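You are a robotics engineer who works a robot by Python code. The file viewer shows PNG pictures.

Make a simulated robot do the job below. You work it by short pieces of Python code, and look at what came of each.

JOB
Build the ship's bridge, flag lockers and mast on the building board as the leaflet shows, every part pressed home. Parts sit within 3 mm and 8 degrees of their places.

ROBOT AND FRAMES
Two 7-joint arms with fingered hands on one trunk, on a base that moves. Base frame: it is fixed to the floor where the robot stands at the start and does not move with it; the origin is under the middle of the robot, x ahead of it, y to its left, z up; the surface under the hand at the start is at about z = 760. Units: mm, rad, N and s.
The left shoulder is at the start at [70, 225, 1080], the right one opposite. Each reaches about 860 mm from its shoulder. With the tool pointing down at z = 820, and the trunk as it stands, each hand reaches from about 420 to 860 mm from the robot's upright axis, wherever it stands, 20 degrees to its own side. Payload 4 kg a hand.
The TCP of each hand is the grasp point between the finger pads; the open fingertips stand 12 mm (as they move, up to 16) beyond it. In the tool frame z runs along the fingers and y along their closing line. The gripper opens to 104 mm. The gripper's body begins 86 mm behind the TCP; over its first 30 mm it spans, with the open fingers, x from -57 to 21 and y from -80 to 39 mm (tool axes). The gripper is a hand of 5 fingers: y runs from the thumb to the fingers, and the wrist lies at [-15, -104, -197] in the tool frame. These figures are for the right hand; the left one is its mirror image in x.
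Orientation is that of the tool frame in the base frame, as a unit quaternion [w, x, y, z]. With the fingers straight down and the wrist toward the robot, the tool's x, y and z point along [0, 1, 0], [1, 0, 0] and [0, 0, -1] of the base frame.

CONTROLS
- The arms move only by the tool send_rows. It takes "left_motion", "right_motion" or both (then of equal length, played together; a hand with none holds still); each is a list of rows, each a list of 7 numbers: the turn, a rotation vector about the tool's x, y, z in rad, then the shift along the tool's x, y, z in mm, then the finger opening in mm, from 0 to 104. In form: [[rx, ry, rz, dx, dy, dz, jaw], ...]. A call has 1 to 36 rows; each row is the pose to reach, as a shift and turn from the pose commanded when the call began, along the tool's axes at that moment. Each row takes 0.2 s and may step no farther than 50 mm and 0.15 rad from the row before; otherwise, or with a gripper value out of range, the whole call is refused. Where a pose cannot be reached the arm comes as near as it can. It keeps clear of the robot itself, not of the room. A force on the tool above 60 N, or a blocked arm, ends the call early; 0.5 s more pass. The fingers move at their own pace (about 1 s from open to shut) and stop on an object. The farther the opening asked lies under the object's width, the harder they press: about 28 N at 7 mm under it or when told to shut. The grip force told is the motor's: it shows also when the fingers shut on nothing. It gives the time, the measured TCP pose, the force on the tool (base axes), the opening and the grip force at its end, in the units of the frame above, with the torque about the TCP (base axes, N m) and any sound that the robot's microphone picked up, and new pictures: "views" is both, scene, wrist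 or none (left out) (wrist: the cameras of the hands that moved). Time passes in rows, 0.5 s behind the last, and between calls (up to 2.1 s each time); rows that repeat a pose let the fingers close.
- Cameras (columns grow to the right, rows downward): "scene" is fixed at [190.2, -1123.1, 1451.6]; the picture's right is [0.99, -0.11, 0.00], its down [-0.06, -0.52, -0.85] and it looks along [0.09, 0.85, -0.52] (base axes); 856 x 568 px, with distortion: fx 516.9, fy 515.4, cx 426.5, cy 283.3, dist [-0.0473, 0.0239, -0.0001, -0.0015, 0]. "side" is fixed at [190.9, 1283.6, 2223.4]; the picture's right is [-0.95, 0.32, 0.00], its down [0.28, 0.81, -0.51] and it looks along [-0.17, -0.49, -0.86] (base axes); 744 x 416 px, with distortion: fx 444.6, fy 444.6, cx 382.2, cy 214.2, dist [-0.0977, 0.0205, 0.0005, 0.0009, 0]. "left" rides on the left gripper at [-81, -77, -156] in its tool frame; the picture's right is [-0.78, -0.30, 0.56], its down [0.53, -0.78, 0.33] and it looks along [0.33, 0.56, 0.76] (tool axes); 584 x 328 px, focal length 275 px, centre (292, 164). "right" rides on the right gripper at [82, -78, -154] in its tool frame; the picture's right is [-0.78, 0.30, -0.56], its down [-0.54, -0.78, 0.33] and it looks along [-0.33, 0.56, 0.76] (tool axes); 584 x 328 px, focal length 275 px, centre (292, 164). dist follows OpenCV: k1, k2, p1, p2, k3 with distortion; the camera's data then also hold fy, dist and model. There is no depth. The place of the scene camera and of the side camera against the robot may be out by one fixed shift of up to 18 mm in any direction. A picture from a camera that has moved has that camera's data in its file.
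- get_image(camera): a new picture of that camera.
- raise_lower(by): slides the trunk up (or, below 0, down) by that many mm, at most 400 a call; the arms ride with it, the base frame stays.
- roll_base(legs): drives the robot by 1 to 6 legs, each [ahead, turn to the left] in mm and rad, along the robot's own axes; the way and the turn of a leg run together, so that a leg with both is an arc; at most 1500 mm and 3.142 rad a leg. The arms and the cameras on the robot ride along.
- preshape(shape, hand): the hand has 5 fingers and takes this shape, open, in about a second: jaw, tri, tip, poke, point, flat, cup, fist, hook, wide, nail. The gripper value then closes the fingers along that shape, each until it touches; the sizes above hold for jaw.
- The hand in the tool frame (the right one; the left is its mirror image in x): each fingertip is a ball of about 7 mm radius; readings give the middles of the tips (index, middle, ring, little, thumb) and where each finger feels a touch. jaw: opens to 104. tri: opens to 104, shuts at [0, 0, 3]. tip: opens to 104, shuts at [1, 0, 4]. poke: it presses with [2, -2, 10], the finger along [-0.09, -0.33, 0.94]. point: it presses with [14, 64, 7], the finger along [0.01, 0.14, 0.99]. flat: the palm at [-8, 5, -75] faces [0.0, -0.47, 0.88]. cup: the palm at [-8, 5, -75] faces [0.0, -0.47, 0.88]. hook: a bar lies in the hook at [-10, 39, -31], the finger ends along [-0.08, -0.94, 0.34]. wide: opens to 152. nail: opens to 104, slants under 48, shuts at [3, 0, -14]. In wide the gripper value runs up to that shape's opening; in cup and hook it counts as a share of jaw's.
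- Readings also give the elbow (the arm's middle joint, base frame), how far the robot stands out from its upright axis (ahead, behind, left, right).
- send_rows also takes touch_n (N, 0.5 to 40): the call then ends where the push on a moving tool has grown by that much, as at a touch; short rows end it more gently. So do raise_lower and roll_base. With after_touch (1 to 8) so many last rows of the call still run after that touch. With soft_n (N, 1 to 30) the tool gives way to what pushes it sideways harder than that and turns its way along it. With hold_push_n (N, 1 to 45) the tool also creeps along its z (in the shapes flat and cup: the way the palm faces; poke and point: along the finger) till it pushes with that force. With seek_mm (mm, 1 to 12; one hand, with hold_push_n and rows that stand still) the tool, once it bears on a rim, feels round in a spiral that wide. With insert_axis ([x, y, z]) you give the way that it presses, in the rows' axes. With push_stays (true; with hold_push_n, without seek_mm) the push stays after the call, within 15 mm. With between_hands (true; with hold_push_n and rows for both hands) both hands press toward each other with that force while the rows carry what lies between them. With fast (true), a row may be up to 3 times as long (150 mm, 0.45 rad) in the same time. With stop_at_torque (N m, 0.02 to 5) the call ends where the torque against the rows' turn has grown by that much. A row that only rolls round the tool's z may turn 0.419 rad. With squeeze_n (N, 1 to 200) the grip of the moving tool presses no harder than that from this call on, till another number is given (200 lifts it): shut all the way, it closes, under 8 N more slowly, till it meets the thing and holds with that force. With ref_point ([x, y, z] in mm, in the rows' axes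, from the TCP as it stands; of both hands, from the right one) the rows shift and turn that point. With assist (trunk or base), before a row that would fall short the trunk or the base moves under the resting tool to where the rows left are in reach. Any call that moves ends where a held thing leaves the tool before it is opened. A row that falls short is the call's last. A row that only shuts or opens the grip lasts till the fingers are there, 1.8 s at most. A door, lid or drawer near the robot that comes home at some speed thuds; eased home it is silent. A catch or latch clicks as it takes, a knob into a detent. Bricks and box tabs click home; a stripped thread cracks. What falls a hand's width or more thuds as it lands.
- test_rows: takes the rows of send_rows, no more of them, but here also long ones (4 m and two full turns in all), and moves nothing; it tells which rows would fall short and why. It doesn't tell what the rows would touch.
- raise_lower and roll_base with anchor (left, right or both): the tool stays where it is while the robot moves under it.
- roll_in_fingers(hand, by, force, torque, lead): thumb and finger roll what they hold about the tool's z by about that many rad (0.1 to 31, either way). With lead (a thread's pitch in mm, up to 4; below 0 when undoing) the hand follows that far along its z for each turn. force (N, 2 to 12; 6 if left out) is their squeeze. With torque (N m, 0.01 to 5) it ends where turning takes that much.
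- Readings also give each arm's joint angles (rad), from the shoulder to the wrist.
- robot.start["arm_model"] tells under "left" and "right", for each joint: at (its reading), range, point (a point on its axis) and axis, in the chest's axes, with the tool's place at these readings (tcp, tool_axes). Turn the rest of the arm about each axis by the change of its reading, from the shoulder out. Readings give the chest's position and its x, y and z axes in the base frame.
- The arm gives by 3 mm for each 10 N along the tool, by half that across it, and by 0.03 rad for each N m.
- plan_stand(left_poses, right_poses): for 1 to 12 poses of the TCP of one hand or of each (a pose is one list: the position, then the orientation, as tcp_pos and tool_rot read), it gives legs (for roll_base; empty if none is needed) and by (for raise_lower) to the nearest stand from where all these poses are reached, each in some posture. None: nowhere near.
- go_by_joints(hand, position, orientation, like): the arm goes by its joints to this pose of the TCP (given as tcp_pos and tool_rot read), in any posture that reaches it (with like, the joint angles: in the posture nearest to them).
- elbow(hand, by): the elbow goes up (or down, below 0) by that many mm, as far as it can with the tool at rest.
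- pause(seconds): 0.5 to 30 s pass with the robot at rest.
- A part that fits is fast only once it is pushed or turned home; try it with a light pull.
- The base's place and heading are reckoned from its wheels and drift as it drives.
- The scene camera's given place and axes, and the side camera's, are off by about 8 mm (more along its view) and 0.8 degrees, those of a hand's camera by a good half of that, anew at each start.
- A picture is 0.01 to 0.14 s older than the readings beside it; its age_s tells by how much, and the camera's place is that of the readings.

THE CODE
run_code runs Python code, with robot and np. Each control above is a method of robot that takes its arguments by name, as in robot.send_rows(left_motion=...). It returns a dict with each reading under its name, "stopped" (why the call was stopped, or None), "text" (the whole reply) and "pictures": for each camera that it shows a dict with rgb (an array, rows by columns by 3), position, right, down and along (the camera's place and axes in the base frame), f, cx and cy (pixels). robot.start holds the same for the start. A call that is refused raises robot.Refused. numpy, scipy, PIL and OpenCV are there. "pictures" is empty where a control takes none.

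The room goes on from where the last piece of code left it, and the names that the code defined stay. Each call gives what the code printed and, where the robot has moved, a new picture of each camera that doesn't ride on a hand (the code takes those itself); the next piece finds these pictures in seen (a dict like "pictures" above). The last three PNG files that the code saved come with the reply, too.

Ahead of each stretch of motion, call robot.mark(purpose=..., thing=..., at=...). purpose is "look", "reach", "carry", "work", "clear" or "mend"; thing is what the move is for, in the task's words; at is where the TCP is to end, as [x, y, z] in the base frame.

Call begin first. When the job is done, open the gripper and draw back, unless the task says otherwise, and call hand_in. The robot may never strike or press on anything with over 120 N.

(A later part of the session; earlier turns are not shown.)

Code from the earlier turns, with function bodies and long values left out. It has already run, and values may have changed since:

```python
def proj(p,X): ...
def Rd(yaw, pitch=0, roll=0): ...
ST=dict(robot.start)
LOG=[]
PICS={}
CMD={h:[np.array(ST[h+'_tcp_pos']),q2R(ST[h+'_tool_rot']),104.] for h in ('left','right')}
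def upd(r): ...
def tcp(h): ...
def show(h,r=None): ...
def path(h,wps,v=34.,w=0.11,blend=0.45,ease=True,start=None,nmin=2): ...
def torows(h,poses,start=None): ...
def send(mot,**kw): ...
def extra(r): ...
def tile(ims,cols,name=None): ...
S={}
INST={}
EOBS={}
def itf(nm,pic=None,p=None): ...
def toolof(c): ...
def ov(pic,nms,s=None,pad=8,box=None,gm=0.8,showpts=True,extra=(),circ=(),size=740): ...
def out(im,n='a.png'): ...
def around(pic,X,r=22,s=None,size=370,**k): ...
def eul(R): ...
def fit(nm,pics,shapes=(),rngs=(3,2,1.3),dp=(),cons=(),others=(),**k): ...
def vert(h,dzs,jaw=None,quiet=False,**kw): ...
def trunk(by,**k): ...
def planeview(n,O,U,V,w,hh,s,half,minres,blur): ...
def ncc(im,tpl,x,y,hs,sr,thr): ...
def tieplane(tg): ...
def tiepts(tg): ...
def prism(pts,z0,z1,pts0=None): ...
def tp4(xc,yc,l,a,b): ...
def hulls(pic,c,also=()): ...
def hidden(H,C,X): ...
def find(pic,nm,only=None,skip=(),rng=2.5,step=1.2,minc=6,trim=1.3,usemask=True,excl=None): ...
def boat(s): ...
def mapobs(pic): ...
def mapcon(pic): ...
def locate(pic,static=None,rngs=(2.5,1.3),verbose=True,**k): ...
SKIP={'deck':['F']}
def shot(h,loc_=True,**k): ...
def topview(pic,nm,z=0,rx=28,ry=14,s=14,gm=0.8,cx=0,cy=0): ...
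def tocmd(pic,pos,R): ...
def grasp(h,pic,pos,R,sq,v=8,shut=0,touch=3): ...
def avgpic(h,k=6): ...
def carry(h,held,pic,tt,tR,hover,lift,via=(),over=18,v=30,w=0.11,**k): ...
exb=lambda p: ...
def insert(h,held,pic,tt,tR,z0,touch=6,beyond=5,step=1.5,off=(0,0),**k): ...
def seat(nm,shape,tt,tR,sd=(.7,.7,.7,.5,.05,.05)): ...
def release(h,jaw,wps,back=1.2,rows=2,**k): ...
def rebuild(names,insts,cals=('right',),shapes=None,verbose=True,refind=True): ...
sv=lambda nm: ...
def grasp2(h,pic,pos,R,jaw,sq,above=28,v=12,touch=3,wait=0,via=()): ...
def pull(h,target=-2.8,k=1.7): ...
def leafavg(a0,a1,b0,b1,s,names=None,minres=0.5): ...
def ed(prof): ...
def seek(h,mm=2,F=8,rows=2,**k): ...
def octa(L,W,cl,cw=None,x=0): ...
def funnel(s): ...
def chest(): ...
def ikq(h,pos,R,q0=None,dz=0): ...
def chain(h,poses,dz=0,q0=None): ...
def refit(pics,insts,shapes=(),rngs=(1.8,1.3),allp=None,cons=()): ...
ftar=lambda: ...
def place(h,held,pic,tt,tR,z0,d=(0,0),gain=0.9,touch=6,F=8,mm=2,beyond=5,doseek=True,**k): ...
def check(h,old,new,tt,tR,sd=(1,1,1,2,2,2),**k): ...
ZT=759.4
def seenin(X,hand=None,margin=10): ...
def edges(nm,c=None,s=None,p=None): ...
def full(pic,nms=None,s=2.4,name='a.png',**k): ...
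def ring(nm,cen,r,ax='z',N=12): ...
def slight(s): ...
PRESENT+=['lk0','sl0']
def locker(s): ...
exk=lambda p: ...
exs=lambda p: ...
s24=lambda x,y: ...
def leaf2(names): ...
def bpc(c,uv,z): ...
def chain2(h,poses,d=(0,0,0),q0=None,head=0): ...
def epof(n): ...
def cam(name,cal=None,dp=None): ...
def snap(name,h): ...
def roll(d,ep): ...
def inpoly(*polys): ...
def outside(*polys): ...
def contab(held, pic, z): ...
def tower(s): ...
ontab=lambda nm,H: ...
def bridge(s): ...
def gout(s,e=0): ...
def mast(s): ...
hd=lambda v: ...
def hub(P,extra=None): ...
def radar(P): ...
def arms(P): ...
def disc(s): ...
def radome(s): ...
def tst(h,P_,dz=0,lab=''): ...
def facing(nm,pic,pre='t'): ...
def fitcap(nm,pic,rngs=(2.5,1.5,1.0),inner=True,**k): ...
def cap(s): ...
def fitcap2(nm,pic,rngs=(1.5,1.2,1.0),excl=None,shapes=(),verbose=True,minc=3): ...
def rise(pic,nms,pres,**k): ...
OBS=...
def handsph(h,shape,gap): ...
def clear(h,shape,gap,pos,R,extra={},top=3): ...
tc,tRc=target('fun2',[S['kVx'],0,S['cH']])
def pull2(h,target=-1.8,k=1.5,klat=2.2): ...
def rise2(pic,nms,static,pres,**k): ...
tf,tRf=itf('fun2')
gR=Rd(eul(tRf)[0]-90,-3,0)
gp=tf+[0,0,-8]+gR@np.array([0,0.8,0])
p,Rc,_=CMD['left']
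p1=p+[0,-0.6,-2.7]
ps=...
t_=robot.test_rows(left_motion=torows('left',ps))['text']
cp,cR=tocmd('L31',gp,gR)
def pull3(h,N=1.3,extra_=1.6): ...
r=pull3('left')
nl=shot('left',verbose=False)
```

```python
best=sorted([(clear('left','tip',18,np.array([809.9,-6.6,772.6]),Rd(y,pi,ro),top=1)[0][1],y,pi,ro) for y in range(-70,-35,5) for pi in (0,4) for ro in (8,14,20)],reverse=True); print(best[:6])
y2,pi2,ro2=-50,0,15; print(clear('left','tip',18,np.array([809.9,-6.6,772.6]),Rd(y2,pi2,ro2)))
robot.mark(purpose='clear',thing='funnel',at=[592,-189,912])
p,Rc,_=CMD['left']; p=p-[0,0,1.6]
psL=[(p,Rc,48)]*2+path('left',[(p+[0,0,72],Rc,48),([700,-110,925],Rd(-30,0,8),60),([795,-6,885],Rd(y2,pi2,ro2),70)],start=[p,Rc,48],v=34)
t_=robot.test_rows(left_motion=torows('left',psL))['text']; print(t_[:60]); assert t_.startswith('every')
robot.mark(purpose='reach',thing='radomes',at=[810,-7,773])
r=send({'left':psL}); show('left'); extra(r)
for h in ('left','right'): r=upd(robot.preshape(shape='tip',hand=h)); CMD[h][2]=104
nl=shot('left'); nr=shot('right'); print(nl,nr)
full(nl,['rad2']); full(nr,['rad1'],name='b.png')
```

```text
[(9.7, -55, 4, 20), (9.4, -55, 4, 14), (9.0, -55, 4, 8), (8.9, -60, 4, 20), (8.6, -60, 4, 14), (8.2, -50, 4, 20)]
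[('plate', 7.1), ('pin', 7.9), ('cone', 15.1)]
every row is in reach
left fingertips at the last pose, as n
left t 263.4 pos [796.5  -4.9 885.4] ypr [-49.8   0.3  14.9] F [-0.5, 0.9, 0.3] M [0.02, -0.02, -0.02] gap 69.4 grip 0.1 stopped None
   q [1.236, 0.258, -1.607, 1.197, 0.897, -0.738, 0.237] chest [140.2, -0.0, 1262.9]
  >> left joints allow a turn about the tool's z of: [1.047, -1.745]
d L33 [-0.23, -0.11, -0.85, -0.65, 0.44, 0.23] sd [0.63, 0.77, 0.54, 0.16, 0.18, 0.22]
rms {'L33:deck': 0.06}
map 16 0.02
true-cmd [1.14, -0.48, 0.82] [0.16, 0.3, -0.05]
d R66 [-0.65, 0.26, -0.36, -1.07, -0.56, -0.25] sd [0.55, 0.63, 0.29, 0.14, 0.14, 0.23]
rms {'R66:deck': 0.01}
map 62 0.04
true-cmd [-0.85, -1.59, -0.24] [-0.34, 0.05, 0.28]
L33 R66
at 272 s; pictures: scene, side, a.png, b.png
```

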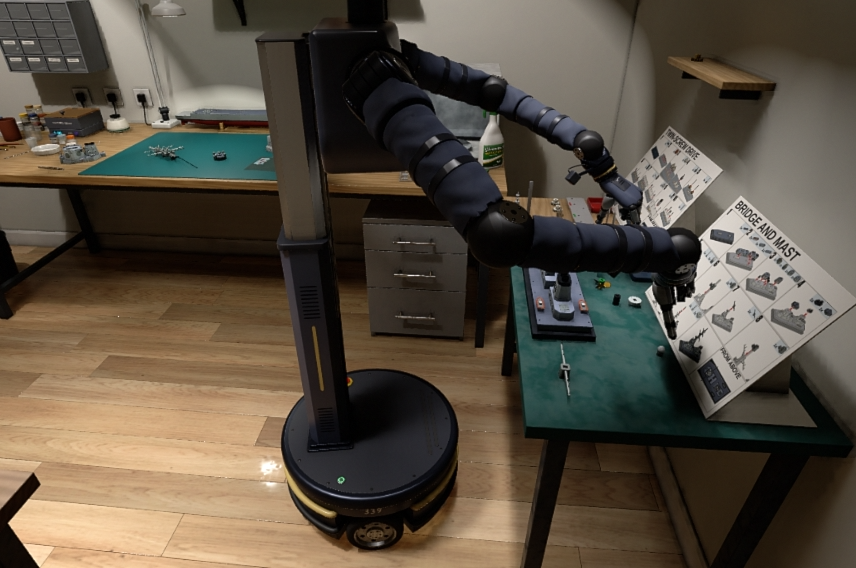

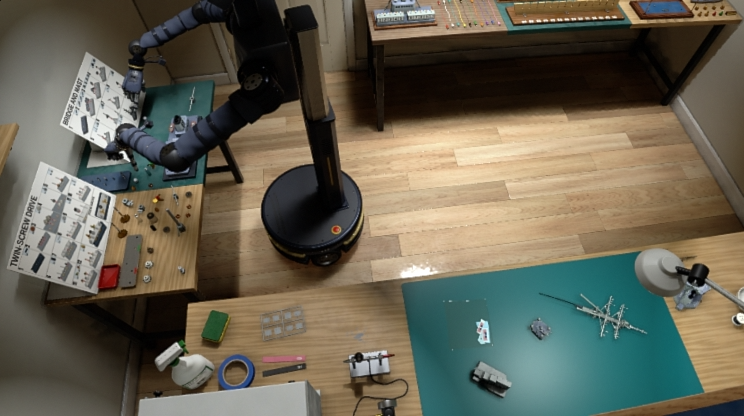

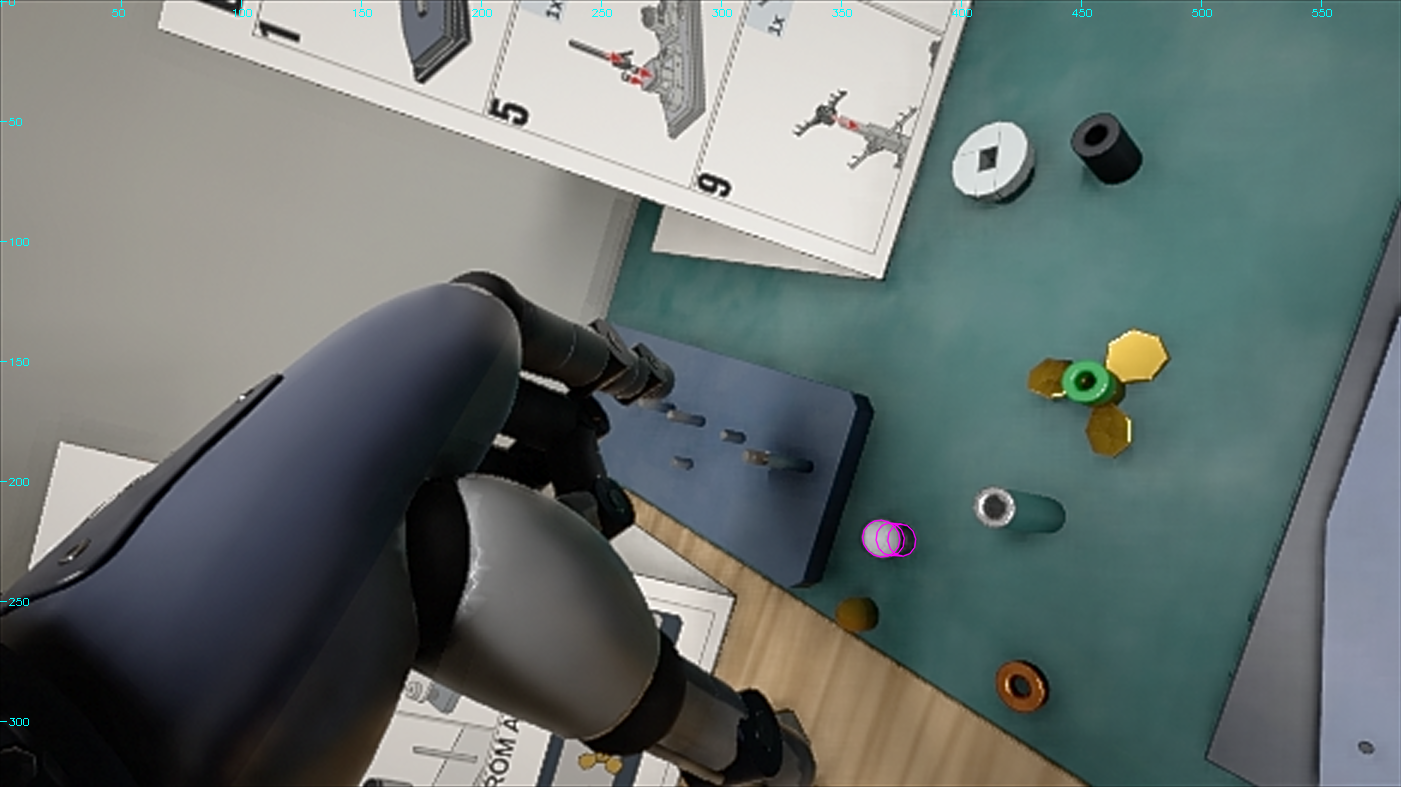

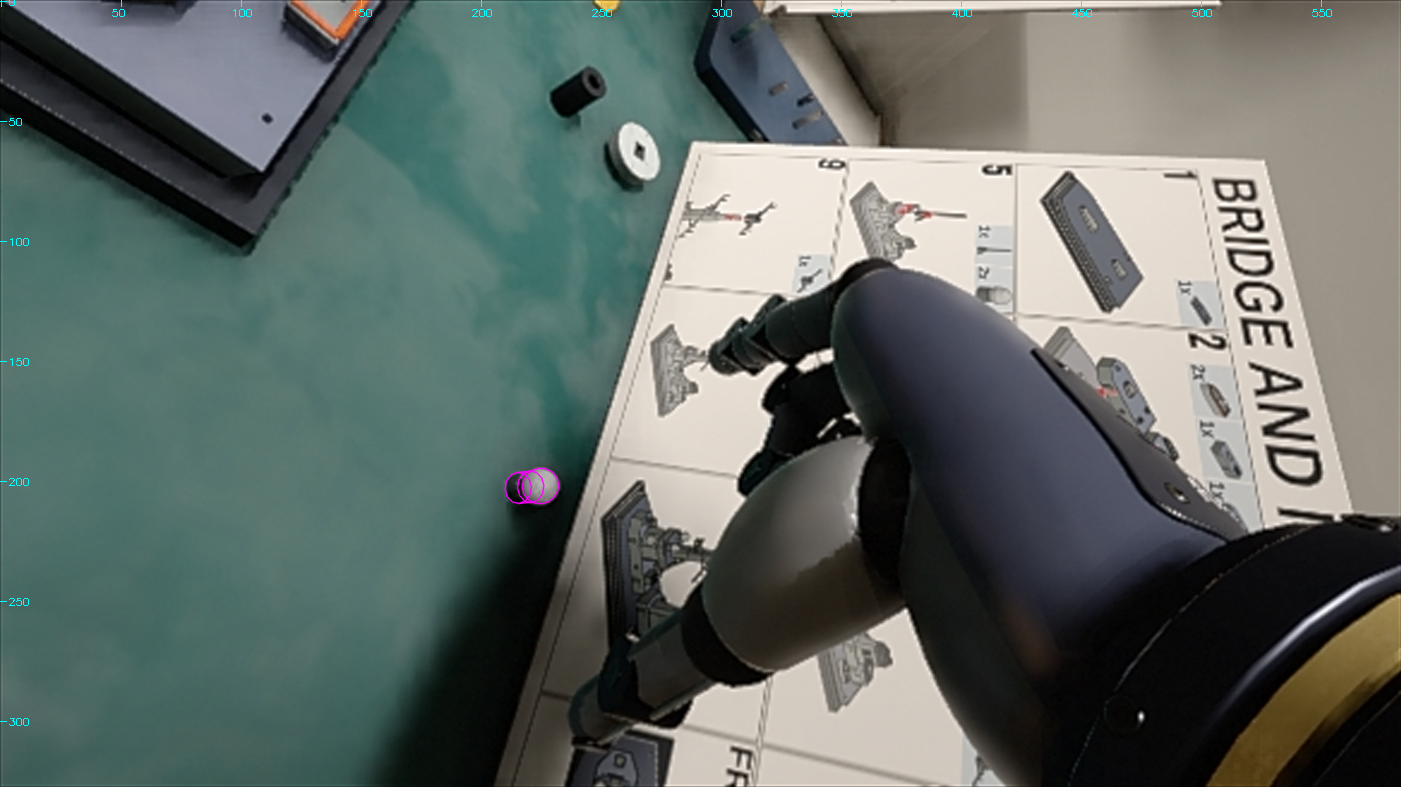

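```python
print({k:round(S[k],2) for k in S if k[0] in 'gkR'})
for n in ['tow','brg','rad1','rad2','mast0','deck']: print(n,INST[n]['p'].round(2),INST[n]['sd'])
X=itf('brg')[0]
print(seenin(X)[:20])
full('L33',name='a.png'); full('R66',name='b.png')
```

```text
{'kFx': np.float64(61.83), 'kFl': np.float64(67.89), 'kFa': np.float64(24.17), 'kFb': np.float64(13.59), 'kFh': np.float64(5.65), 'kAx': np.float64(-87.84), 'kAl': np.float64(42.31), 'kAa': np.float64(18.13), 'kAb': np.float64(9.89), 'kAh': np.float64(5.82), 'kBx': np.float64(-87.64), 'kBy': np.float64(46.88), 'kBl': np.float64(14.85), 'kBa': np.float64(4.52), 'kBb': np.float64(2.38), 'kBh': np.float64(4.23), 'kTx': np.float64(14.07), 'kTl': np.float64(24.1), 'kTa': np.float64(20.16), 'kTb': np.float64(10.88), 'kTh': np.float64(5.54), 'kCx': np.float64(62.02), 'kCl': np.float64(5.34), 'kCa': np.float64(5.2), 'kCb': np.float64(2.85), 'kCh': np.float64(4.24), 'kUx': np.float64(16.04), 'kUl': np.float64(19.98), 'kUa': np.float64(11.89), 'kUb': np.float64(6.21), 'kUh': np.float64(5.21), 'kVl': np.float64(13.95), 'kVw': np.float64(6.83), 'kVh': np.float64(4.5), 'kVx': np.float64(-0.12), 'kLx': np.float64(-45.92), 'kLy': np.float64(16.06), 'kLl': np.float64(4.48), 'kLw': np.float64(9.49), 'kLh': np.float64(4.28), 'kWx': np.float64(-0.05), 'kWl': np.float64(20.04), 'kWa': np.float64(17.89), 'kWb': np.float64(9.41), 'kWh': np.float64(4.96), 'gL': np.float64(56.29), 'gW': np.float64(57.0), 'gcl': np.float64(8.15), 'gcw': np.float64(11.38), 'gH': np.float64(17.89), 'gB': np.float64(-0.1), 'kMx': np.float64(-6.47), 'kMl': np.float64(8.92), 'kMa': np.float64(9.17), 'kMb': np.float64(4.92), 'kMh': np.float64(6.37), 'gpx': np.float64(13.81), 'gpy': np.float64(18.22), 'gpr': np.float64(2.18), 'gph': np.float64(3.77), 'gWa': np.float64(56.39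), 'Rr': np.float64(7.05), 'Rb': np.float64(6.41), 'Rz': np.float64(15.17), 'Rh': np.float64(8.68)}
tow [619.3 -43.1 851.6  78.8   0.    0. ] [0.7 0.7 0.7 0.5 0.1 0.1]
brg [619.3 -43.1 869.5  78.8   0.    0. ] [0.7 0.7 0.7 0.5 0.1 0.1]
rad1 [ 757.  -346.   774.6    0.     0.     0. ] [5. 5. 5. 0. 0. 0.]
rad2 [809.9  -6.6 774.8   0.   -0.   -0. ] [5. 5. 5. 0. 0. 0.]
mast0 [ 647.1  281.6  793.5 -178.1    0.1    0. ] [5.  5.  5.  5.  0.3 0.3]
deck [ 604.7 -117.7  793.4   78.9   -0.    -0. ] [5. 5. 5. 5. 0. 0.]
['R38', 'R21', 'R64', 'R65', 'R43', 'R57', 'R60', 'R63', 'R58', 'R61', 'R55', 'R56', 'R42', 'R59', 'R62', 'R14', 'R15', 'R36', 'R0']
at 272 s; pictures: a.png, b.png
```

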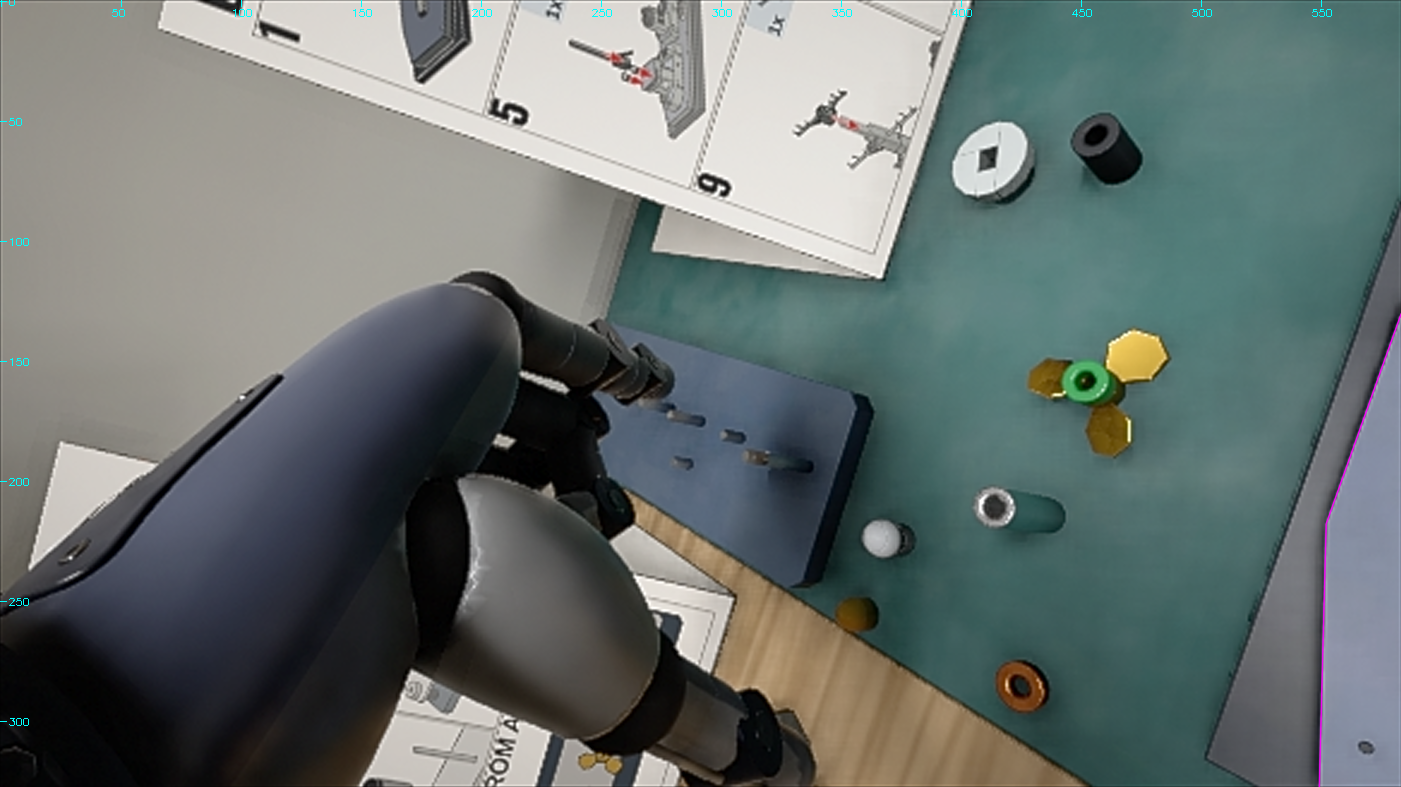

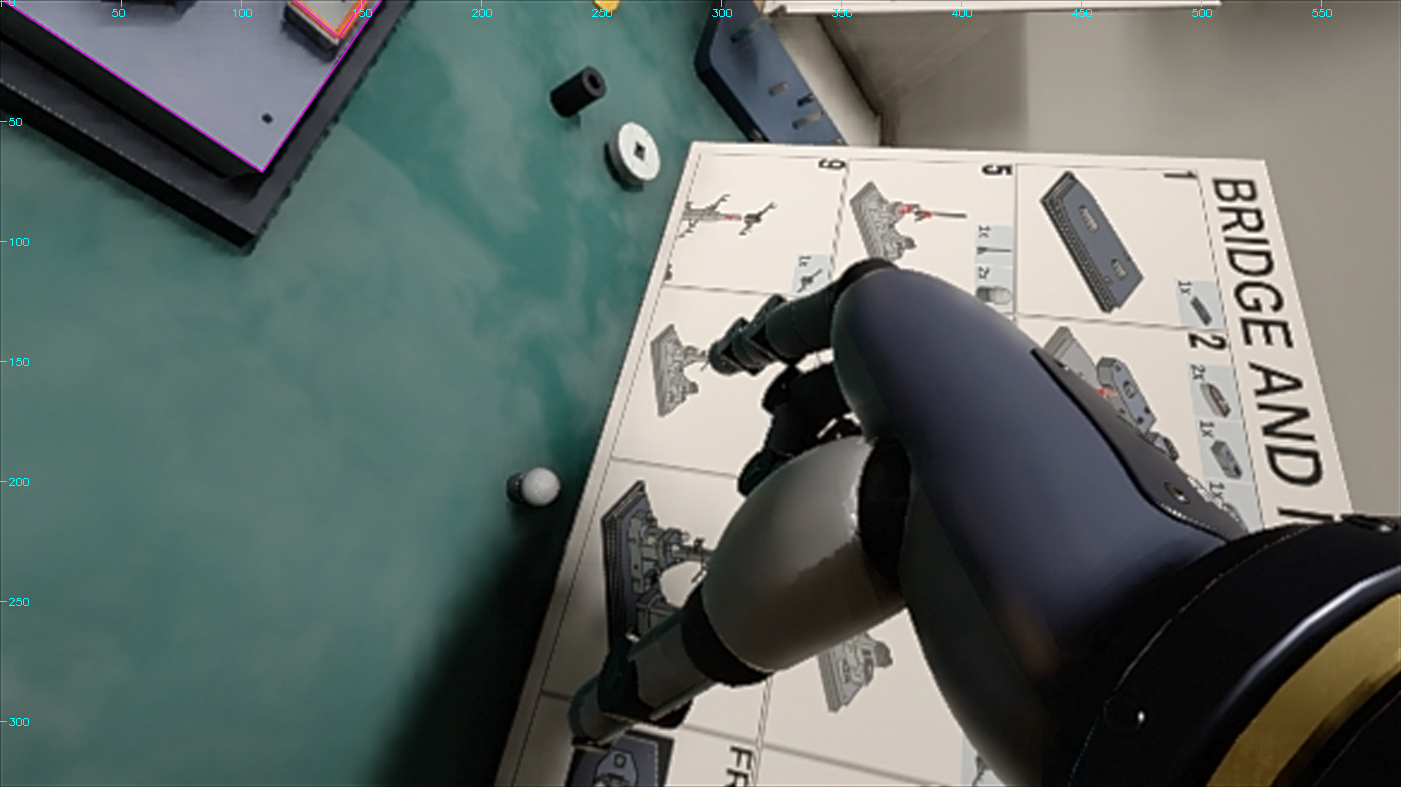

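```python
X=itf('brg')[0]
for p in ['R57','R58','R59','R60','R61','R62','R63','R64','R65','L26','L27','L28','L29','L30','L31','L32']:
    c=cam(p); print(p,PICS[p]['present'][-3:],proj(c,X).round(0),round((X-c['position'])@c['along']), np.round(toolof(c)[0],0))
ims=[around(p,X,r=45,size=460,lines=list(edges('brg',cam(p)).values()),gm=0.7) for p in ['R60','R63','R64','R65','L28','L30']]
tile(ims,3,'a.png')
```

```text
R57 ['lkP', 'tow', 'brg'] [[284. 206.]] 190 [619. -44. 865.]
R58 ['lkP', 'tow', 'brg'] [[283. 207.]] 192 [618. -44. 867.]
R59 ['lkP', 'gR6', 'wR'] [[277. 209.]] 198 [619. -45. 875.]
R60 ['lkP', 'tow', 'brg'] [[284. 207.]] 190 [619. -44. 866.]
R61 ['lkP', 'tow', 'brg'] [[282. 207.]] 192 [619. -44. 868.]
R62 ['lkP', 'gR7', 'wR2'] [[277. 210.]] 198 [619. -44. 875.]
R63 ['lkP', 'tow', 'brg'] [[284. 206.]] 190 [619. -45. 865.]
R64 ['lkP', 'tow', 'brg'] [[308. 208.]] 176 [621. -43. 845.]
R65 ['lkP', 'tow', 'brg'] [[309. 205.]] 176 [619. -44. 844.]
L26 ['lkP', 'tow', 'brg'] [[ 880. -838.]] 88 [708. 353. 783.]
L27 ['lkP', 'tow', 'brg'] [[ 883. -841.]] 88 [708. 353. 783.]
L28 ['lkP', 'tow', 'brg'] [[159. 314.]] 232 [ 595. -191.  880.]
L29 ['tow', 'brg', 'cU3'] [[146. 314.]] 222 [ 594. -190.  869.]
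L30 ['tow', 'brg', 'cU3'] [[151. 312.]] 225 [ 594. -189.  872.]
L31 ['tow', 'brg', 'cap'] [[122. 310.]] 212 [ 590. -191.  846.]
L32 ['tow', 'brg', 'cap'] [[123. 311.]] 211 [ 592. -190.  845.]
at 272 s; pictures: a.png
```

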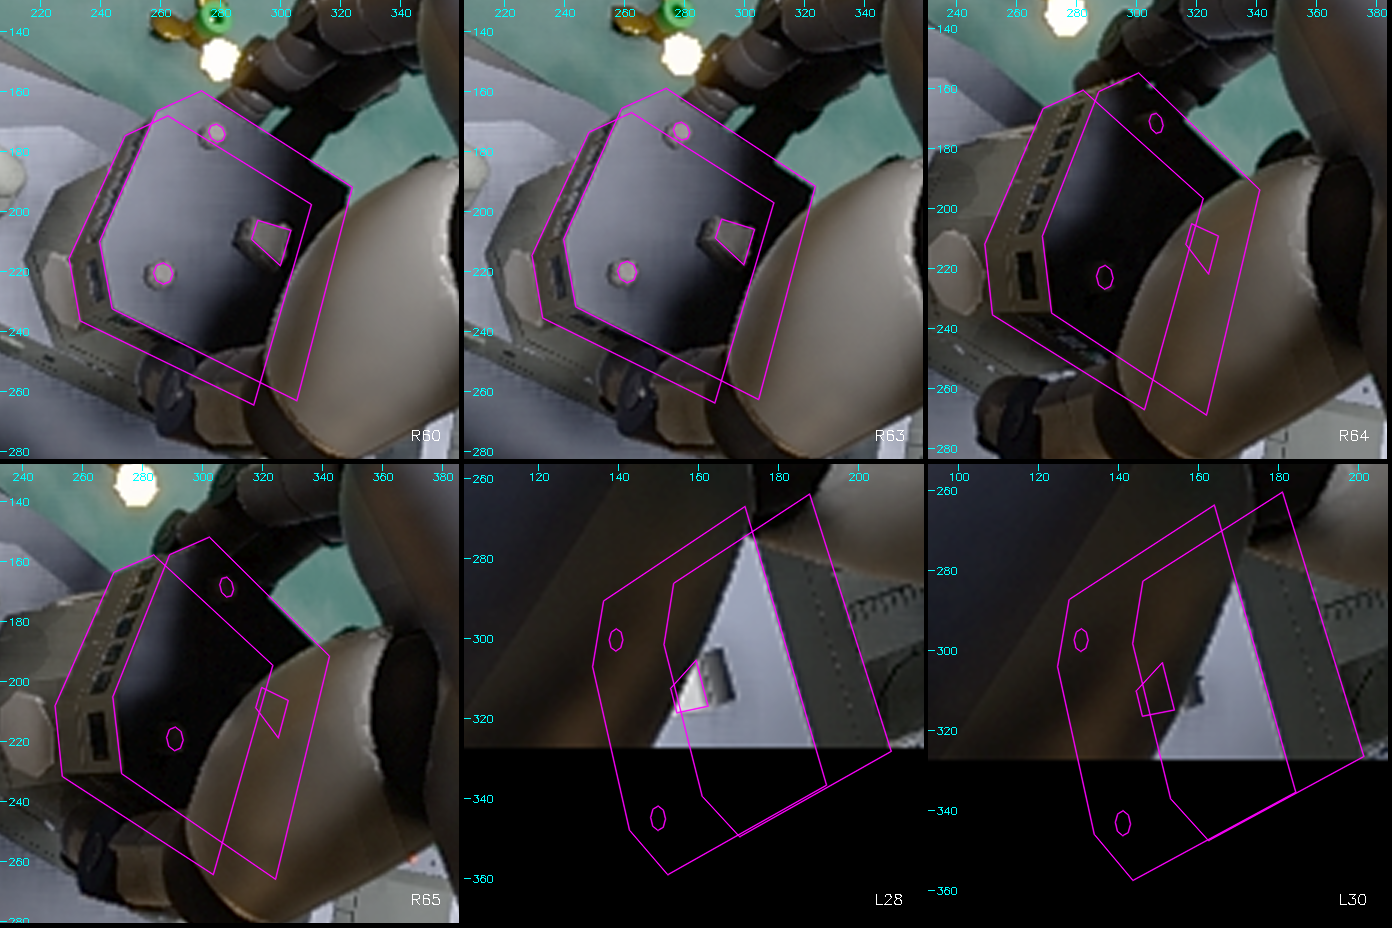

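```python
I=INST['brg']; INST['brg2']=dict(I,p=I['p'].copy(),p0=I['p'].copy(),sd=np.array([.3,.3,.4,.3,.05,.05]))
Sb=dict(S)
pics=['R57','R60','R63','L28']
sv={p:list(PICS[p]['present']) for p in pics}
for p in pics: PICS[p]['present']=[x for x in PICS[p]['present'] if x!='brg']
print({p:PICS[p].get('skip') for p in pics})
fit('brg2',pics,['gL','gW','gWa','gcl','gcw','kMx','kMl','kMa','kMb','kMh','gpx','gpy','gpr','gph'],rngs=(1.5,1.0),only=['t','M','c'],usemask=True,minc=4,trim=0.6)
for p in pics: PICS[p]['present']=sv[p]
print(INST['brg2']['p']-I['p'])
tile([ov(p,['brg2'],size=680) for p in ['R60','R63']],2,'a.png')
```

```text
{'R57': {'deck': ['F', 'b', 'P', 'S', 'A'], 'adh': ['U'], 'fdh': ['M', 'C', 'L', 'T']}, 'R60': {'deck': ['F', 'b', 'P', 'S', 'A'], 'adh': ['U'], 'fdh': ['M', 'C', 'L', 'T'], 'tow': ['W']}, 'R63': {'deck': ['F', 'b', 'P', 'S', 'A'], 'adh': ['U'], 'fdh': ['M', 'C', 'L', 'T'], 'tow': ['W']}, 'L28': {'deck': ['F', 'b', 'P', 'S', 'A'], 'adh': ['U'], 'fdh': ['M', 'C', 'L', 'T'], 'tow': ['W']}}
i brg2 [619.19, -43.02, 869.55, 79.04, 0.0, 0.0] sd [0.05, 0.04, 0.08, 0.11, 0.05, 0.05]
gL=56.0(0.1) gW=56.1(0.1) gWa=55.8(0.2) gcl=8.1(0.1) gcw=11.2(0.1) kMx=-5.8(0.1) kMl=9.9(0.1) kMa=9.2(0.1) kMb=4.6(0.1) kMh=6.9(0.1) gpx=13.9(0.2) gpy=17.9(0.2) gpr=2.2(0.0) gph=4.3(0.6) 
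rms {'R57:brg2': 0.1, 'R60:brg2': 0.13, 'R63:brg2': 0.16, 'L28:brg2': 0.09}
[-0.1  0.1  0.   0.2  0.   0. ]
at 272 s; pictures: a.png
```

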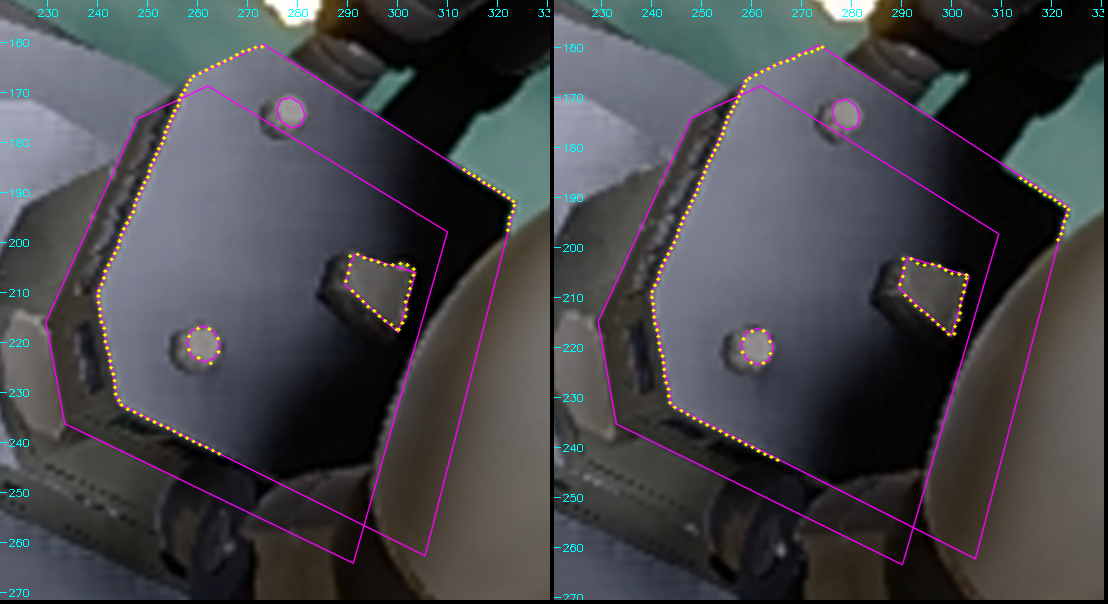

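```python
INST['brg']['p']=INST['brg2']['p'].copy(); INST['brg']['p'][3]=78.95; INST['brg']['p0']=INST['brg']['p'].copy()
for k in [k for k in EOBS if k[1]=='brg2']: del EOBS[k]
S['gpx']=14.0; S['gpy']=18.0; S['kMx']=-5.9
print(ST['left_fingertips'],ST['right_fingertips'])
last=None
for i,l in enumerate(LOG):
    for h in('left','right'):
        ft=l.get(h+'_fingertips'); g_=l.get(h+'_finger_gap')
        if ft is not None and g_ is not None and g_<40:
            key=(h,round(g_))
            if key!=last: print(i,l['time'],h,g_,l[h+'_grip_force'],np.array(ft).round(1).tolist(),l.get(h+'_touch'))
            last=key
```

```text
9, 3.3], [-25.0, -4.3, -64.9], [-36.7, -4.8, -71.6], [0.5, -20.4, 2.9]] [[8.9, 14.8, 4.0], [-8.0, 14.2, 4.1], None, None, [0.9, -15.4, 3.2]]
49 114.7 right 23.3 21.9 [[9.3, 19.2, 3.9], [-7.9, 18.9, 3.3], [-25.0, -4.3, -64.9], [-36.7, -4.8, -71.6], [0.5, -20.4, 2.9]] [[8.6, 15.1, 3.7], [-7.7, 13.6, 4.8], None, None, [1.5, -15.7, 3.1]]
50 115.6 right 23.6 22.2 [[9.3, 19.2, 3.9], [-7.9, 18.9, 4.4], [-25.0, -4.3, -64.9], [-36.7, -4.8, -71.6], [0.5, -20.4, 2.9]] [[9.7, 15.4, 4.7], [-7.7, 14.7, 3.6], None, None, [1.5, -15.7, 3.0]]
51 119.5 right 26.9 0.0 [[8.1, 21.3, 3.4], [-8.6, 21.5, 3.6], [-25.5, -7.7, -55.4], [-36.1, -7.8, -61.4], [-1.2, -21.0, 3.4]] None
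53 122.4 right 11.6 12.1 [[9.2, 12.4, 4.5], [-9.0, 13.2, 2.6], [-24.9, -6.8, -56.3], [-36.0, -8.8, -63.7], [-0.1, -12.8, 3.2]] [[8.2, 7.2, 4.1], [-9.2, 8.0, 2.8], None, None, [0.0, -7.6, 3.2]]
54 127.8 right 10.6 12.3 [[9.2, 12.4, 4.5], [-8.2, 13.4, 2.8], [-25.4, -4.9, -65.4], [-36.8, -4.6, -71.2], [0.3, -12.7, 2.8]] [[8.7, 7.4, 3.9], [-8.8, 7.6, 2.7], None, None, [0.5, -6.6, 2.9]]
55 129.7 right 10.3 11.9 [[9.2, 12.4, 4.5], [-9.2, 13.1, 2.7], [-24.7, -4.3, -65.5], [-36.8, -4.6, -71.2], [0.6, -12.9, 3.1]] [[9.1, 7.3, 3.4], [-9.1, 8.1, 2.5], None, None, [0.7, -8.0, 2.8]]
59 142.3 right 23.9 0.0 [[0.0, 18.1, 4.5], [-8.7, -3.9, -48.2], [-25.0, -7.1, -55.6], [-36.0, -8.1, -61.6], [0.0, -20.9, 3.0]] None
60 143.8 right 25.0 0.0 [[-0.3, 19.4, 4.4], [-9.0, -3.8, -46.6], [-25.0, -7.1, -55.6], [-36.0, -8.1, -61.6], [0.5, -19.4, 2.5]] None
61 145.9 right 10.2 5.9 [[0.7, 10.5, 4.2], [-8.2, -3.0, -56.9], [-25.7, -5.2, -64.3], [-36.6, -6.7, -70.7], [0.0, -13.6, 3.0]] [[0.4, 6.7, 4.2], None, None, None, [0.8, -7.7, 2.9]]
62 149.7 right 8.7 6.4 [[0.7, 10.5, 4.2], [-8.0, -1.8, -59.1], [-25.3, -4.1, -65.6], [-37.4, -6.2, -69.9], [1.4, -12.4, 2.9]] [[1.1, 6.9, 4.2], None, None, None, [0.5, -6.9, 3.1]]
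63 152.1 right 10.9 5.6 [[0.7, 10.5, 4.2], [-8.0, -1.8, -59.1], [-25.3, -4.1, -65.6], [-37.4, -6.2, -69.9], [-1.0, -13.4, 1.9]] [[0.5, 6.7, 3.8], None, None, None, [-0.1, -6.8, 2.7]]
66 157.9 left 32.2 0.0 [[-9.1, 24.5, 3.6], [9.0, 23.4, 3.9], [24.6, -7.8, -54.7], [36.0, -7.2, -60.8], [-0.2, -24.9, 2.9]] None
66 157.9 right 25.2 0.0 [[-0.4, 20.6, 4.3], [-8.7, -3.5, -46.7], [-24.9, -6.6, -55.2], [-36.0, -8.0, -62.1], [-0.3, -20.6, 2.6]] None
67 159.8 left 32.2 0.1 [[-9.1, 24.5, 3.6], [9.0, 23.4, 3.9], [24.6, -7.8, -54.7], [36.0, -7.2, -60.8], [-0.2, -24.9, 2.9]] None
67 159.8 right 25.2 0.1 [[-0.4, 20.6, 4.3], [-8.7, -3.5, -46.7], [-24.9, -6.6, -55.2], [-36.0, -8.0, -62.1], [-0.3, -20.6, 2.6]] None
68 161.4 left 28.9 0.0 [[-8.1, 22.0, 4.4], [8.7, 21.8, 4.2], [24.6, -7.8, -54.7], [36.0, -7.2, -60.8], [0.4, -23.5, 3.1]] None
68 161.4 right 25.2 0.0 [[-0.4, 20.6, 4.3], [-8.7, -3.5, -46.7], [-24.9, -6.6, -55.2], [-36.0, -8.0, -62.1], [-0.3, -20.6, 2.6]] None
69 163.2 left 27.5 0.0 [[-7.9, 20.4, 4.0], [8.9, 20.5, 3.9], [24.6, -7.8, -54.7], [36.0, -7.2, -60.8], [-0.6, -22.2, 3.3]] None
69 163.2 right 25.2 0.1 [[-0.4, 20.6, 4.3], [-8.7, -3.5, -46.7], [-24.9, -6.6, -55.2], [-36.0, -8.0, -62.1], [-0.3, -20.6, 2.6]] None
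70 164.5 left 10.1 12.3 [[-8.8, 10.5, 4.0], [8.9, 12.3, 3.5], [24.9, -7.1, -59.1], [35.9, -8.2, -65.1], [0.1, -13.4, 2.9]] [[-8.6, 6.7, 4.1], [8.6, 8.1, 3.1], None, None, [0.2, -7.6, 3.2]]
70 164.5 right 25.2 0.0 [[-0.4, 20.6, 4.3], [-8.7, -3.5, -46.7], [-24.9, -6.6, -55.2], [-36.0, -8.0, -62.1], [-0.3, -20.6, 2.6]] None
71 166.2 left 9.8 12.0 [[-8.8, 10.5, 4.0], [8.9, 12.3, 3.5], [24.8, -4.8, -64.8], [36.9, -5.3, -69.8], [0.1, -13.4, 2.9]] [[-8.0, 7.6, 3.2], [9.3, 7.5, 3.6], None, None, [-0.2, -7.3, 3.4]]
71 166.2 right 25.2 0.0 [[-0.4, 20.6, 4.3], [-8.7, -3.5, -46.7], [-24.9, -6.6, -55.2], [-36.0, -8.0, -62.1], [-0.3, -20.6, 2.6]] None
72 168.1 left 9.8 11.8 [[-8.8, 10.5, 4.0], [8.9, 12.3, 3.5], [24.8, -4.8, -64.8], [36.9, -5.3, -69.8], [0.1, -13.4, 2.9]] [[-7.9, 6.3, 3.2], [9.3, 7.7, 3.4], None, None, [0.7, -7.3, 2.9]]
72 168.1 right 25.2 0.1 [[-0.4, 20.6, 4.3], [-8.7, -3.5, -46.7], [-24.9, -6.6, -55.2], [-36.0, -8.0, -62.1], [-0.3, -20.6, 2.6]] None
73 171.6 left 9.3 12.4 [[-7.9, 10.7, 4.1], [8.9, 11.7, 2.5], [24.8, -4.8, -64.8], [36.9, -5.3, -69.8], [0.1, -13.4, 2.9]] [[-8.0, 6.5, 4.0], [9.9, 6.8, 3.6], None, None, [0.3, -8.3, 2.9]]
73 171.6 right 25.2 0.1 [[-0.4, 20.6, 4.3], [-8.7, -3.5, -46.7], [-24.9, -6.6, -55.2], [-36.0, -8.0, -62.1], [-0.3, -20.6, 2.6]] None
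74 173.6 left 9.4 11.8 [[-7.9, 10.7, 4.1], [8.9, 11.7, 2.5], [24.8, -4.8, -64.8], [36.9, -5.3, -69.8], [0.9, -13.1, 3.6]] [[-8.3, 7.1, 4.4], [9.9, 8.4, 3.1], None, None, [1.1, -7.9, 2.4]]
74 173.6 right 25.2 0.0 [[-0.4, 20.6, 4.3], [-8.7, -3.5, -46.7], [-24.9, -6.6, -55.2], [-36.0, -8.0, -62.1], [-0.3, -20.6, 2.6]] None
75 174.5 left 9.3 12.0 [[-7.9, 10.7, 4.1], [8.9, 11.7, 2.5], [24.8, -4.8, -64.8], [36.9, -5.3, -69.8], [0.9, -13.1, 3.6]] [[-8.2, 7.0, 4.1], [10.2, 8.3, 3.1], None, None, [0.4, -7.7, 3.1]]
75 174.5 right 25.2 0.0 [[-0.4, 20.6, 4.3], [-8.7, -3.5, -46.7], [-24.9, -6.6, -55.2], [-36.0, -8.0, -62.1], [-0.3, -20.6, 2.6]] None
76 175.4 left 9.1 11.6 [[-9.1, 11.7, 4.4], [9.1, 13.5, 4.6], [24.8, -4.8, -64.8], [36.9, -5.3, -69.8], [-0.3, -13.0, 2.8]] [[-8.0, 7.5, 4.1], [9.8, 8.9, 3.1], None, None, [0.2, -7.9, 2.7]]
76 175.4 right 25.2 0.1 [[-0.4, 20.6, 4.3], [-8.7, -3.5, -46.7], [-24.9, -6.6, -55.2], [-36.0, -8.0, -62.1], [-0.3, -20.6, 2.6]] None
86 203.0 left 22.5 10.9 [[-7.5, 15.4, 3.9], [8.8, 17.4, 2.6], [25.2, -7.5, -59.7], [35.0, -7.5, -66.1], [0.4, -13.5, 2.0]] [[-8.3, 12.1, 4.5], [8.8, 12.5, 4.6], None, None, [2.7, -14.3, 8.5]]
89 208.6 left 23.4 10.4 [[-8.9, 18.7, 3.8], [8.9, 16.6, 3.8], [25.3, -7.3, -58.8], [35.4, -7.7, -64.1], [0.4, -21.0, 3.0]] [[-8.7, 13.0, 4.3], [9.3, 12.8, 5.7], None, None, [-0.2, -15.3, 3.3]]
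90 210.7 left 20.2 10.4 [[-8.2, 15.0, 3.1], [8.6, 16.7, 4.9], [25.6, -4.4, -65.9], [37.3, -5.9, -71.1], [-0.3, -17.3, 2.7]] [[-9.9, 11.4, 4.1], [4.5, 15.3, 13.3], None, None, [-0.2, -11.8, 4.3]]
91 214.2 left 21.5 9.9 [[-7.6, 13.9, 2.6], [7.5, 17.2, 4.8], [25.6, -4.4, -65.9], [37.3, -5.9, -71.1], [0.4, -18.1, 2.0]] [[-10.1, 9.9, 3.5], [3.7, 13.8, 12.0], None, None, [-0.4, -13.5, 4.4]]
92 215.9 left 18.8 10.4 [[-9.2, 15.5, 3.4], [7.5, 17.2, 4.8], [25.6, -4.4, -65.9], [37.3, -5.9, -71.1], [-0.4, -17.9, 3.2]] [[-10.0, 11.4, 6.0], [3.7, 14.0, 11.0], None, None, [-1.6, -13.7, 5.6]]
93 218.2 left 20.9 9.9 [[-9.2, 14.4, 3.1], [7.5, 17.2, 4.8], [25.6, -4.4, -65.9], [37.3, -5.9, -71.1], [0.0, -17.7, 2.9]] [[-10.4, 10.3, 4.4], [3.5, 13.7, 10.7], None, None, [0.8, -13.3, 4.3]]
94 220.0 left 39.5 0.0 [[-8.1, 26.7, 3.8], [8.5, 27.1, 3.4], [24.2, -6.7, -54.7], [37.1, -8.5, -62.5], [0.0, -28.2, 2.1]] None
96 223.6 left 28.3 11.6 [[-7.8, 20.8, 5.0], [8.7, 20.5, 2.7], [25.4, -6.4, -65.0], [35.9, -7.5, -70.2], [0.1, -18.2, 2.2]] [[-9.8, 17.5, 6.3], [7.4, 15.7, 3.0], None, None, [-2.5, -15.6, 4.9]]
97 225.1 left 20.8 12.3 [[-8.1, 16.7, 2.3], [9.2, 15.8, 3.7], [24.6, -4.7, -66.1], [36.8, -5.7, -71.0], [0.4, -13.9, 1.3]] [[-8.7, 11.4, 4.2], [9.4, 10.6, 3.6], None, None, [3.9, -15.0, 9.0]]
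98 227.6 left 19.1 12.1 [[-8.1, 16.5, 4.1], [9.2, 15.8, 3.7], [24.6, -4.7, -66.1], [36.8, -5.7, -71.0], [-1.5, -15.3, 2.2]] [[-7.6, 11.8, 5.4], [7.6, 10.6, 4.0], None, None, [4.7, -15.1, 9.9]]
102 235.4 left 17.5 11.7 [[-7.6, 16.3, 4.3], [8.7, 16.1, 4.0], [24.6, -4.7, -66.1], [36.8, -5.7, -71.0], [-1.0, -14.4, 1.4]] [[-8.8, 12.6, 5.4], [8.6, 12.2, 5.0], None, None, [3.8, -14.4, 10.4]]
111 256.3 left 25.8 14.1 [[-9.8, 19.5, 3.7], [8.3, 18.9, 4.5], [24.9, -8.1, -58.2], [35.9, -8.3, -64.1], [-0.1, -22.1, 2.9]] [[-9.0, 13.9, 5.1], [8.9, 14.0, 3.9], None, None, [-0.4, -16.8, 2.9]]
112 257.6 left 25.1 14.2 [[-8.6, 18.5, 4.6], [8.8, 18.9, 2.9], [24.4, -5.3, -65.4], [37.0, -4.7, -70.0], [-0.1, -22.1, 2.9]] [[-8.7, 14.6, 4.9], [9.3, 13.9, 3.4], None, None, [-0.2, -17.2, 1.9]]
113 260.0 left 24.3 14.0 [[-8.6, 18.5, 4.6], [8.4, 18.8, 4.1], [24.4, -5.3, -65.4], [37.0, -4.7, -70.0], [-0.1, -22.1, 2.9]] [[-8.9, 13.4, 5.4], [8.7, 14.0, 4.5], None, None, [-1.0, -16.9, 2.8]]
at 272 s; pictures: none, as the robot has not moved
```

```python
def gp(nm,R,zt):   # TCP so that the middle between the tips is on the radome's axis at zt above the table
    t=itf(nm)[0]; return np.r_[t[:2],ZT+zt]-R@np.array([0,0,3.6])
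RR=Rd(70,0,-18); 
for yl,pl,rl in [(-50,0,15),(-52,2,15),(-55,4,15),(-60,3,15),(-45,0,15),(-50,0,10),(-55,0,20)]:
    RL=Rd(yl,pl,rl); P=gp('rad2',RL,10.6)
    print(yl,pl,rl,[clear('left','tip',g_,P-RL[:,2]*a,RL) for a,g_ in((0,18.5),(22,19))])
P=gp('rad1',RR,10.6); print(P,[clear('right','tip',g_,P-RR[:,2]*a,RR) for a,g_ in((0,18.5),(22,19),(50,35))])
print(OBS)
tile([around('L33',itf('rad2')[0],r=25,size=500,lines=list(edges('rad2',cam('L33')).values())),around('R66',itf('rad1')[0],r=25,size=500,lines=list(edges('rad1',cam('R66')).values()))],2,'a.png')
```

```text
-50 0 15 [[('plate', 7.6), ('pin', 7.9), ('cone', 16.0)], [('pin', 17.6), ('plate', 19.0), ('cone', 24.0)]]
-52 2 15 [[('plate', 8.8), ('pin', 9.1), ('cone', 15.3)], [('pin', 19.7), ('plate', 20.3), ('cone', 23.1)]]
-55 4 15 [[('pin', 10.1), ('plate', 10.3), ('cone', 14.4)], [('pin', 21.7), ('cone', 21.8), ('plate', 21.8)]]
-60 3 15 [[('pin', 8.4), ('plate', 11.6), ('cone', 12.8)], [('cone', 20.3), ('pin', 20.9), ('plate', 22.7)]]
-45 0 15 [[('plate', 6.2), ('pin', 9.3), ('cone', 17.6)], [('pin', 16.9), ('plate', 17.9), ('cone', 25.5)]]
-50 0 10 [[('plate', 7.2), ('pin', 8.1), ('cone', 15.9)], [('pin', 16.1), ('plate', 18.4), ('cone', 22.4)]]
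-55 0 20 [[('pin', 7.8), ('plate', 9.8), ('cone', 14.4)], [('pin', 20.5), ('plate', 20.9), ('cone', 23.9)]]
[ 756.  -345.6  773.4] [[('leaf1', 18.4), ('spacer', 136.2), ('gprop', 200.9)], [('leaf1', 34.7), ('spacer', 138.9), ('gprop', 202.1)], [('leaf1', 54.3), ('spacer', 133.6), ('gprop', 193.6)]]
{'sleeve': (array([755.1, -26.5]), 6, np.float64(800.7922296585049)), 'pin': (array([850.5, -30.3]), 3, np.float64(816.4516701093172)), 'cone': (array([821.1,  28.7]), 7, np.float64(779.7550756432232)), 'spacer': ((742.8, -155.2), 7, 786), 'gprop': ((740, -73), 24, 785), 'rprop': ((727, 111), 24, 785), 'drum': ((751, 204), 16, 803), 'sleeve2': ((805, 188), 6, 808), 'shaft1': ((871, 226), 3, 862), 'gear1': ((871, 226), 19, 775), 'shaft2': ((854, 163), 3, 862), 'gear2': ((854, 163), 19, 775), 'cone2': ((756, 149), 7, 778), 'gear3': ((771.6, 339.4), 13, 785), 'gear3s': ((771.6, 339.4), 3, 797), 'plate0.00': (array([840.3, -63.9]), 8, np.float64(774.7437564837503)), 'plate0.12': (array([841.9, -53.2]), 8, np.float64(774.7437564837503)), 'plate0.25': (array([843.5, -42.4]), 8, np.float64(774.7437564837503)), 'plate0.38': (array([845.1, -31.7]), 8, np.float64(774.7437564837503)), 'plate0.50': (array([846.8, -21. ]), 8, np.float64(774.7437564837503)), 'plate0.62': (array([848.4, -10.3]), 8, np.float64(774.7437564837503)), 'plate0.75': (array([850. ,   0.4]), 8, np.float64(774.7437564837503)), 'plate0.88': (array([851.6,  11.2]), 8, np.float64(774.7437564837503)), 'plate1.00': (array([853.3,  21.9]), 8, np.float64(774.7437564837503))}
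at 272 s; pictures: a.png
```

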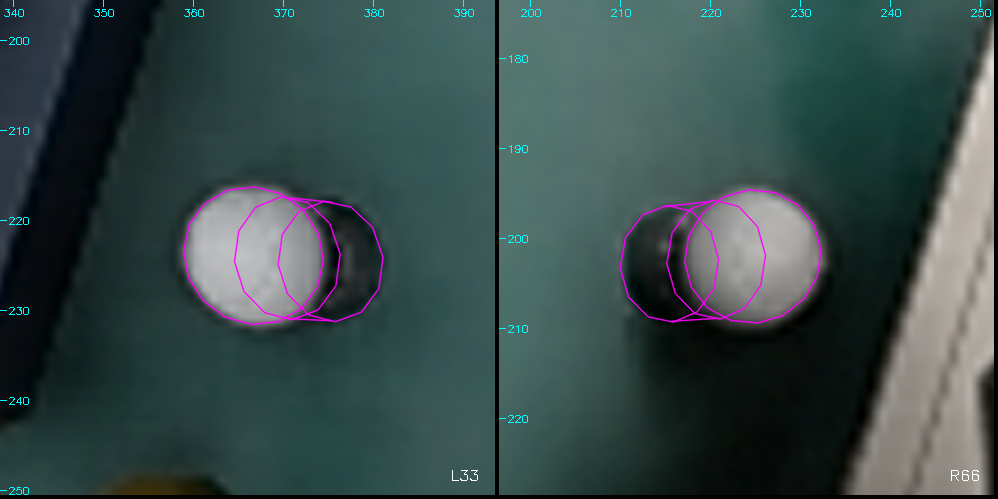

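```python
RL=Rd(-52,1,15); RR=Rd(70,0,-18)
PL=gp('rad2',RL,10.6); PR=gp('rad1',RR,10.6)
robot.mark(purpose='reach',thing='the two radomes',at=[float(x) for x in PR])
cl,cRl=tocmd('L33',PL-RL[:,2]*22,RL); cr,cRr=tocmd('R66',PR-RR[:,2]*22,RR)
pl=path('left',[(cl-RL[:,2]*40,cRl,40),(cl,cRl,23)],v=22); pr=path('right',[(cr-RR[:,2]*35,cRr,40),(cr,cRr,23)],v=22)
print(len(pl),len(pr))
r=send({'left':pl,'right':pr}); show('left'); show('right'); extra(r)
nl=shot('left'); nr=shot('right')
tile([around(nl,itf('rad2')[0],r=45,size=600,lines=list(edges('rad2',cam(nl)).values())),around(nr,itf('rad1')[0],r=45,size=600,lines=list(edges('rad1',cam(nr)).values()))],2,'a.png')
print(nl,nr,ST['left_fingertips'],ST['right_fingertips'])
```

```text
7 7
left t 274.7 pos [803.  -11.1 792.4] ypr [-52.1   0.7  14.8] F [1.1, -0.8, -0.1] M [0.01, -0.02, -0.02] gap 23.6 grip 0.1 stopped None
   q [1.089, 0.127, -1.628, 0.873, 0.953, -0.517, 0.044] chest [139.5, -1.4, 1263.1]
right t 274.7 pos [ 752.2 -343.   794.5] ypr [ 70.2  -0.1 -18. ] F [-0.4, 0.9, 0.5] M [-0.05, -0.05, 0.01] gap 25.6 grip 0.5 stopped None
   q [0.721, 0.798, -0.946, 1.054, 1.721, -0.782, -1.525] chest [139.5, -1.4, 1263.1]
  >> left joints allow a turn about the tool's z of: [0.0, -1.396]
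  >> right joints allow a turn about the tool's z of: [0.349, -1.396]
d L34 [0.53, 0.23, 0.58, -0.01, 0.67, 0.35] sd [0.64, 0.83, 0.62, 0.09, 0.13, 0.22]
rms {'L34:deck': 0.07}
map 5 0.07
true-cmd [0.23, -1.75, -1.0] [0.07, 0.01, -0.23]
d R67 [-0.51, -0.34, 2.15, -2.06, -0.21, -0.24] sd [0.57, 0.71, 0.43, 0.11, 0.14, 0.23]
rms {'R67:deck': 0.05}
map 35 0.04
true-cmd [-0.62, -3.12, -0.16] [-0.16, -0.14, 0.18]
L34 R67 [[-0.8, 16.7, 3.5], [8.9, -4.5, -48.5], [25.4, -7.7, -55.9], [36.1, -8.3, -62.4], [0.1, -18.7, 2.6]] [[1.2, 12.8, 3.3], [-8.7, -3.4, -47.5], [-25.4, -7.0, -56.2], [-35.9, -8.1, -62.0], [0.2, -21.9, 1.8]]
at 275 s; pictures: scene, side, a.png
```

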